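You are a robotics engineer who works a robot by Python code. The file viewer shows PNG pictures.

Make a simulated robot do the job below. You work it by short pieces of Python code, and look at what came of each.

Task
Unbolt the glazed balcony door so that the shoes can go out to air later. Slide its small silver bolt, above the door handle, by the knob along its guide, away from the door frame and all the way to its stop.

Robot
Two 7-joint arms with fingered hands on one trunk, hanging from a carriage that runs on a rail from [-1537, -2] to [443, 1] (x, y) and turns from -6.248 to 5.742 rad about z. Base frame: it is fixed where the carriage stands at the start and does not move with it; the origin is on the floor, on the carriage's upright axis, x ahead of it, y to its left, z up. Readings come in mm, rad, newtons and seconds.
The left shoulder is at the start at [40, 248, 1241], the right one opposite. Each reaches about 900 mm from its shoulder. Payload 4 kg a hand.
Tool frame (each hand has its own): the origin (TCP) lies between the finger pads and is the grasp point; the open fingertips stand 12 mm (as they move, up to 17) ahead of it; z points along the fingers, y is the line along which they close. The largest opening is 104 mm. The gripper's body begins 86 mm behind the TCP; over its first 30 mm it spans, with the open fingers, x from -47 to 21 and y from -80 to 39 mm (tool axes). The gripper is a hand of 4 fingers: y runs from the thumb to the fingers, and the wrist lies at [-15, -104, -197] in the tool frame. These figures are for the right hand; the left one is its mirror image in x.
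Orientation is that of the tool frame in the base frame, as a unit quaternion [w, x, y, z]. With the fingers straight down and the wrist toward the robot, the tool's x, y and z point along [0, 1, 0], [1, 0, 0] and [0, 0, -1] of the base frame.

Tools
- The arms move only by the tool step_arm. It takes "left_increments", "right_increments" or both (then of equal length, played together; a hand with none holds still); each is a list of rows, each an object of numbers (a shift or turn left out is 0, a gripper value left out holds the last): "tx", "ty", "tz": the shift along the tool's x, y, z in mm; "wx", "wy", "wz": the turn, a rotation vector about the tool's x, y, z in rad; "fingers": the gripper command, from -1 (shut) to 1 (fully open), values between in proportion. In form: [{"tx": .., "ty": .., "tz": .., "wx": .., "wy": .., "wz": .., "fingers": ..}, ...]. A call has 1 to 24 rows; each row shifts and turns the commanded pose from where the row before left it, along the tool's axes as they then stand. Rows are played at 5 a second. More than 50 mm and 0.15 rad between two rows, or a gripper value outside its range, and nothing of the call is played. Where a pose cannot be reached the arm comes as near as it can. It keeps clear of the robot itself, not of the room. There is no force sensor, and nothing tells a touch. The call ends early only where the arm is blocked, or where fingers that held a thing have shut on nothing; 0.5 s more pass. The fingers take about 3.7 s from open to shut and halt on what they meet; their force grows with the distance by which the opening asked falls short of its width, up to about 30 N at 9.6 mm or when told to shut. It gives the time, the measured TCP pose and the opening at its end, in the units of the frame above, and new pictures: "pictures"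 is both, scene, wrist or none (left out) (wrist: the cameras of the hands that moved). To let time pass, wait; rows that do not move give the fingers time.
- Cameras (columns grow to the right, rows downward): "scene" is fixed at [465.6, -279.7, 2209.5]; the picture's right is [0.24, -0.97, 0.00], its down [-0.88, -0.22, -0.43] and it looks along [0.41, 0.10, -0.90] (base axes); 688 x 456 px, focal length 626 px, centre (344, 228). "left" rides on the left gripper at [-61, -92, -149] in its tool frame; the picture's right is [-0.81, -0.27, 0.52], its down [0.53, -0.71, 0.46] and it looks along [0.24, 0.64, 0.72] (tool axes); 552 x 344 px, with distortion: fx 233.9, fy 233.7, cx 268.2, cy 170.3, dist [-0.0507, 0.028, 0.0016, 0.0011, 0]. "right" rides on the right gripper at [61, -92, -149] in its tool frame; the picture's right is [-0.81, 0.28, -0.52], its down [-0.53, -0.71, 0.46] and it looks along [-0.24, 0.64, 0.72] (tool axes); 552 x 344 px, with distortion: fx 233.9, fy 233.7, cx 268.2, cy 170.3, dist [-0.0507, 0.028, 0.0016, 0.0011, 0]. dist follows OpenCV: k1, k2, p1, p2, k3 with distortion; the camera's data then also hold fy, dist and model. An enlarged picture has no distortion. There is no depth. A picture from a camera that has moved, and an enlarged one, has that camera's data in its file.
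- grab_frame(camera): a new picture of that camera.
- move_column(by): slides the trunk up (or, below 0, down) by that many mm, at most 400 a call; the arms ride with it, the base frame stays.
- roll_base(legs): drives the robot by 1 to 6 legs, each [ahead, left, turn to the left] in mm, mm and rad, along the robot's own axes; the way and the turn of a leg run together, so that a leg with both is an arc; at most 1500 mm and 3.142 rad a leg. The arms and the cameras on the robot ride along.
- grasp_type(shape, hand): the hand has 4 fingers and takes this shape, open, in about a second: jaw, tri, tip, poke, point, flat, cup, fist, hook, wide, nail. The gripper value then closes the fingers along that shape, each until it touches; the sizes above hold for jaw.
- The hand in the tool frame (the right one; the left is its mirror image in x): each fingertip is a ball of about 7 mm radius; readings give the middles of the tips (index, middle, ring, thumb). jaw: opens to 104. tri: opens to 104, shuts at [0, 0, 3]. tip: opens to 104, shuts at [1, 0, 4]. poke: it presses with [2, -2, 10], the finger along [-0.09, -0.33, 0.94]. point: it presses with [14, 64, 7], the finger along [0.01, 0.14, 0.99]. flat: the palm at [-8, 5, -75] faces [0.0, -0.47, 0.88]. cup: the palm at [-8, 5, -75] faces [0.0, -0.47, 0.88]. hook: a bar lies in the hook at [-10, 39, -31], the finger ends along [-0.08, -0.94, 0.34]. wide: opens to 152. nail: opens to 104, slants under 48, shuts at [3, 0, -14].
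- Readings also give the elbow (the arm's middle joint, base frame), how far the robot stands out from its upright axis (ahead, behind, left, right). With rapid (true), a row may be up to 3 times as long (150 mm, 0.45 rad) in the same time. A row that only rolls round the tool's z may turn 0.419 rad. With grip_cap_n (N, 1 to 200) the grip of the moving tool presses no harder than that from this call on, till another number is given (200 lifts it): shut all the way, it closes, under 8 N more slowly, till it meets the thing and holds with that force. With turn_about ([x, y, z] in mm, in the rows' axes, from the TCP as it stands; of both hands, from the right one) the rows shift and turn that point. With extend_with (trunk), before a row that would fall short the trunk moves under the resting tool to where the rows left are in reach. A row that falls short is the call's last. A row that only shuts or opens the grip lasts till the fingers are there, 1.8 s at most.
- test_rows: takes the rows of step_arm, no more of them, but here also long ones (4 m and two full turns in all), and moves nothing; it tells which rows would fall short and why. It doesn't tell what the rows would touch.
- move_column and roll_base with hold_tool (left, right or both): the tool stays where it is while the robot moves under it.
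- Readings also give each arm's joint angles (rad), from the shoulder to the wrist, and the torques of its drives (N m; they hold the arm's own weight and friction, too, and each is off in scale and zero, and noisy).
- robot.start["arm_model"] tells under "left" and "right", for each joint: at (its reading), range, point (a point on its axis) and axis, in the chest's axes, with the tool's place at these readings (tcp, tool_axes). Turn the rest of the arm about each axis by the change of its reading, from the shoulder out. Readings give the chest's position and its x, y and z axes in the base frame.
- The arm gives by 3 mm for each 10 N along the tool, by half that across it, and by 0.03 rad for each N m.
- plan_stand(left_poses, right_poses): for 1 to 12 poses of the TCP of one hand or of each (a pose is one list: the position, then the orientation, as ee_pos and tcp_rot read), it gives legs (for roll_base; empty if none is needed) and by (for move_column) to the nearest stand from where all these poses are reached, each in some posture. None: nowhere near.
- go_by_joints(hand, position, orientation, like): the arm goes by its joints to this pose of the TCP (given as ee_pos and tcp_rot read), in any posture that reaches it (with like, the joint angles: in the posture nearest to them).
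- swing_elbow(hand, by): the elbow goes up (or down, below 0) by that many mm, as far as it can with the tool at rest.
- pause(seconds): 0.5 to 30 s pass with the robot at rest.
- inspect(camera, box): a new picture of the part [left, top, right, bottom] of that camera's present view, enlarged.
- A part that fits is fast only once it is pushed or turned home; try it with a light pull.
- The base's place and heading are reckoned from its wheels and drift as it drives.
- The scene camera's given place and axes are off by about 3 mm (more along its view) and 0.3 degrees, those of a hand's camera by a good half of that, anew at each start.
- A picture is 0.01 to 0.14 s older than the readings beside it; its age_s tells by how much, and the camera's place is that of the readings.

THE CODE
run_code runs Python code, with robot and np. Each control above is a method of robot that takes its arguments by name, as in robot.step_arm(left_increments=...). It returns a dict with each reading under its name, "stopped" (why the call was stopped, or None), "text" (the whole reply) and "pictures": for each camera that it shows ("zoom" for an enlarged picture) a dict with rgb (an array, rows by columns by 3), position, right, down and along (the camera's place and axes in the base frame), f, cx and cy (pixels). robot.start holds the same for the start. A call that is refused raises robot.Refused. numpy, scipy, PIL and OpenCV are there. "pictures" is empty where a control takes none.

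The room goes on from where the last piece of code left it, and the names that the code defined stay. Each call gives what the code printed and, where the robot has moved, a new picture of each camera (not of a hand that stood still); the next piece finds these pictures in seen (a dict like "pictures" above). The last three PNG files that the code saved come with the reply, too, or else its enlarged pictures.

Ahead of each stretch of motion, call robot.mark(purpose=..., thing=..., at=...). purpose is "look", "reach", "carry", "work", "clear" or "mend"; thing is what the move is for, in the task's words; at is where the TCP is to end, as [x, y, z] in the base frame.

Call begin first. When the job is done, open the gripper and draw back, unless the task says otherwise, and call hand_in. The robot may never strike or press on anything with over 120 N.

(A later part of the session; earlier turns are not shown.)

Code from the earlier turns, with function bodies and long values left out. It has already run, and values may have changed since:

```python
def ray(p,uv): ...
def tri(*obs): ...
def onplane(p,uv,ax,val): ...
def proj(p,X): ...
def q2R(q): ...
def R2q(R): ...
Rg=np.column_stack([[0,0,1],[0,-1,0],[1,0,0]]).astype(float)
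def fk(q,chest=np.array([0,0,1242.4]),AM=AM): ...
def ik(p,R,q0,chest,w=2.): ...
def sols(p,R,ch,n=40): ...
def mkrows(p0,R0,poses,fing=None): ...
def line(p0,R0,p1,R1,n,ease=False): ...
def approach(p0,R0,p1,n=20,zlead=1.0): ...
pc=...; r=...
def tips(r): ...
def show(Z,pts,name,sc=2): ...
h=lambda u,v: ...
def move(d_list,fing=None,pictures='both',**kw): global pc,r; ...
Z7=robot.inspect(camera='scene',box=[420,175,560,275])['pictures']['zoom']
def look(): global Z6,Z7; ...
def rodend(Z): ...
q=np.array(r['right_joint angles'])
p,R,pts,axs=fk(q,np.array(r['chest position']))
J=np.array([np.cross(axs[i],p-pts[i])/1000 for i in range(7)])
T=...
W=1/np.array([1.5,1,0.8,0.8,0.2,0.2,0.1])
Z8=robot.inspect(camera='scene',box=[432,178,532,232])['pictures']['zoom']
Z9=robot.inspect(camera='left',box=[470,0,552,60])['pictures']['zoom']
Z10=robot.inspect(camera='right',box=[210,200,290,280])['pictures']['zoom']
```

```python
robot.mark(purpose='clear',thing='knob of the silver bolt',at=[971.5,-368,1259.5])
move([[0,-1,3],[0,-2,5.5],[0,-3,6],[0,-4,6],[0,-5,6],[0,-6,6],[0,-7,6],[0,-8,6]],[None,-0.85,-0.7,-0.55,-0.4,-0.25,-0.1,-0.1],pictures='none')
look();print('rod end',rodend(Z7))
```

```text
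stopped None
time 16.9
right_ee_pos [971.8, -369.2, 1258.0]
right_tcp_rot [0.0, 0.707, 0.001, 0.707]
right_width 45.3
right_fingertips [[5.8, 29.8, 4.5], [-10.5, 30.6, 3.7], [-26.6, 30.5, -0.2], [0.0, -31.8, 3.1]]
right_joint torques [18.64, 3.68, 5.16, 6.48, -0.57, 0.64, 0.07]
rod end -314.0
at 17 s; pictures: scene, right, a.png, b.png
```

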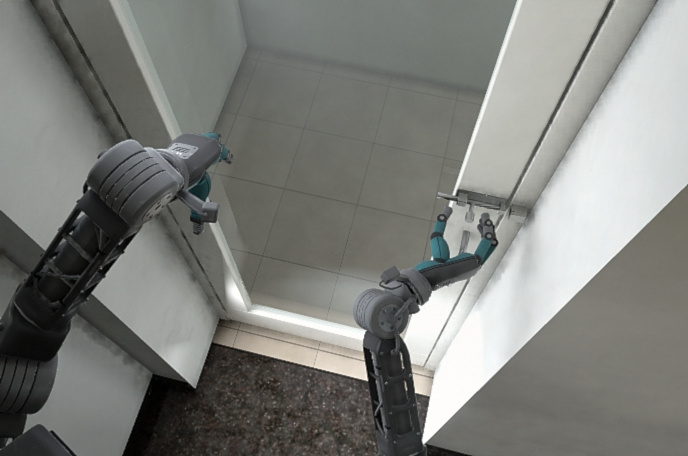

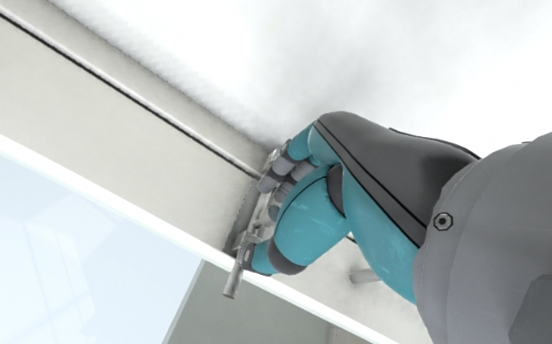

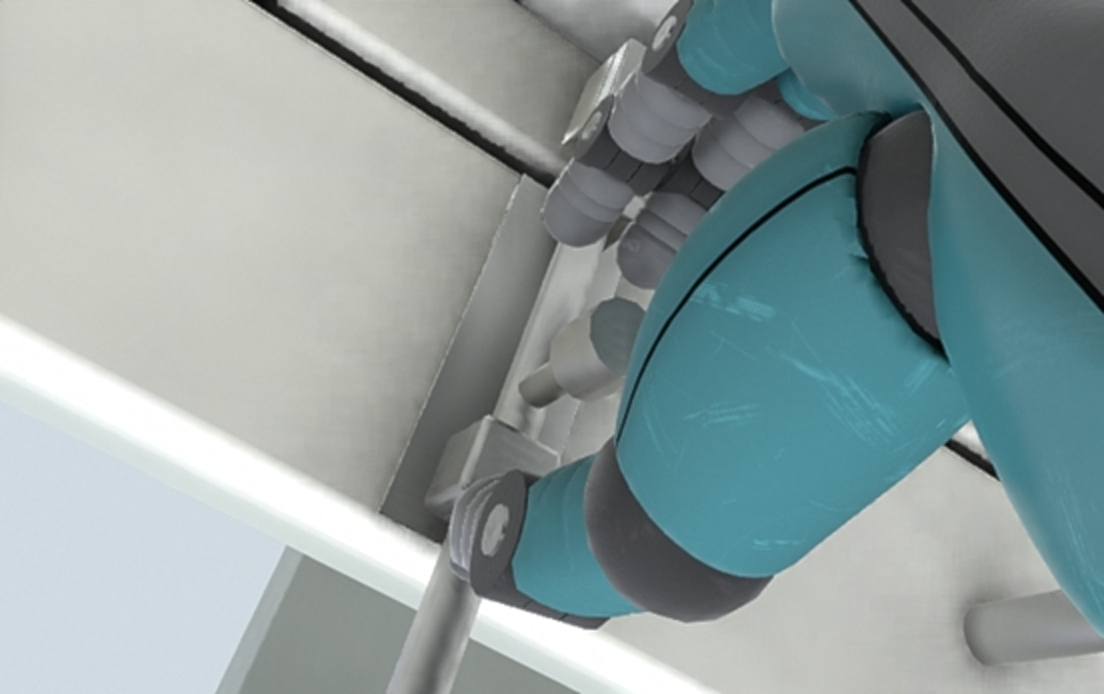

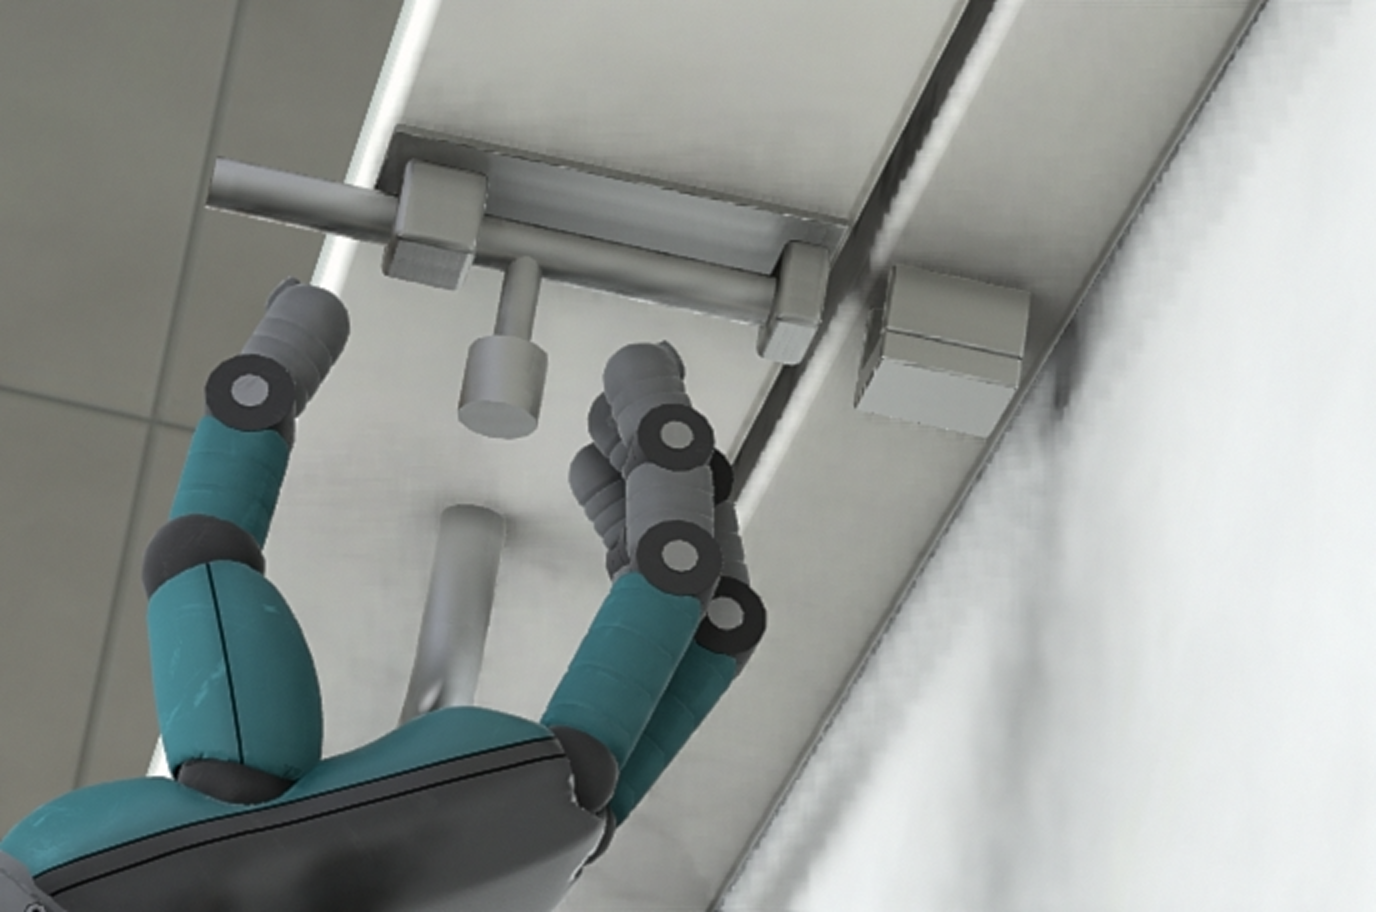

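```python
ds=[[-x,0,0] for x in (8,22,42,66,90,112,130,143,150)];fg=list(np.linspace(-0.1,1,10)[1:])
t=robot.test_rows(right_increments=mkrows(pc,Rg,[(pc+np.array(d),Rg) for d in ds],fg));print(t['text'])
if 'every row is in reach' in t['text']:
    robot.mark(purpose='clear',thing='knob of the silver bolt',at=(pc+[-150,0,0]).tolist())
    move(ds,fg,pictures='none')
    Z7=robot.inspect(camera='scene',box=[420,175,560,275])['pictures']['zoom'];show(Z7,[],'b.png');print('rod end',rodend(Z7))
```

```text
every row is in reach
right fingertips at the last pose, as now bent (base frame): [[825.0, -399.0, 1265.0], [825.0, -400.0, 1248.0], [821.0, -399.0, 1232.0], [824.0, -338.0, 1259.0]]
stopped None
time 19.1
right_ee_pos [820.2, -369.1, 1258.2]
right_tcp_rot [0.0, 0.707, 0.001, 0.707]
right_width 102.9
right_fingertips [[5.6, 57.2, 3.6], [-11.7, 59.3, 4.6], [-28.2, 60.1, 1.0], [0.8, -60.2, 2.4]]
right_joint torques [13.75, 5.49, 5.57, 4.32, -0.68, 0.67, 0.11]
rod end -314.0
at 19 s; pictures: scene, right, b.png
```

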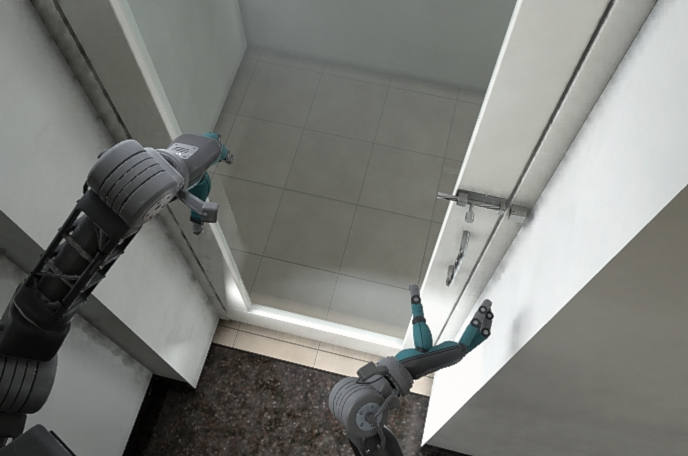

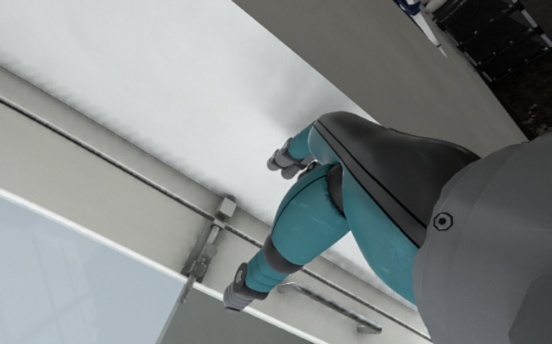

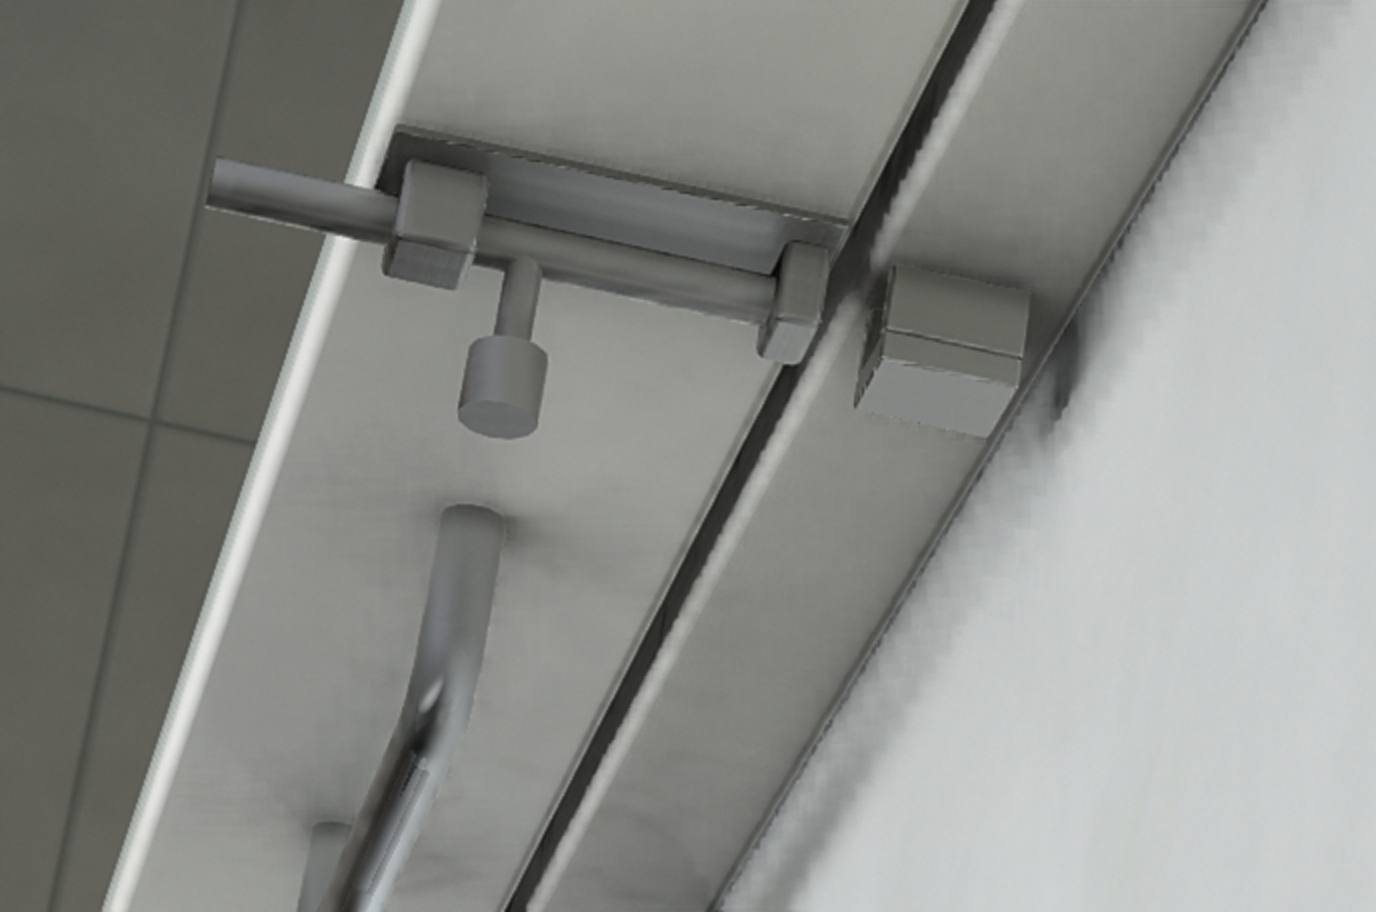

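Request:
hand_in()

```text
Handed in.
```

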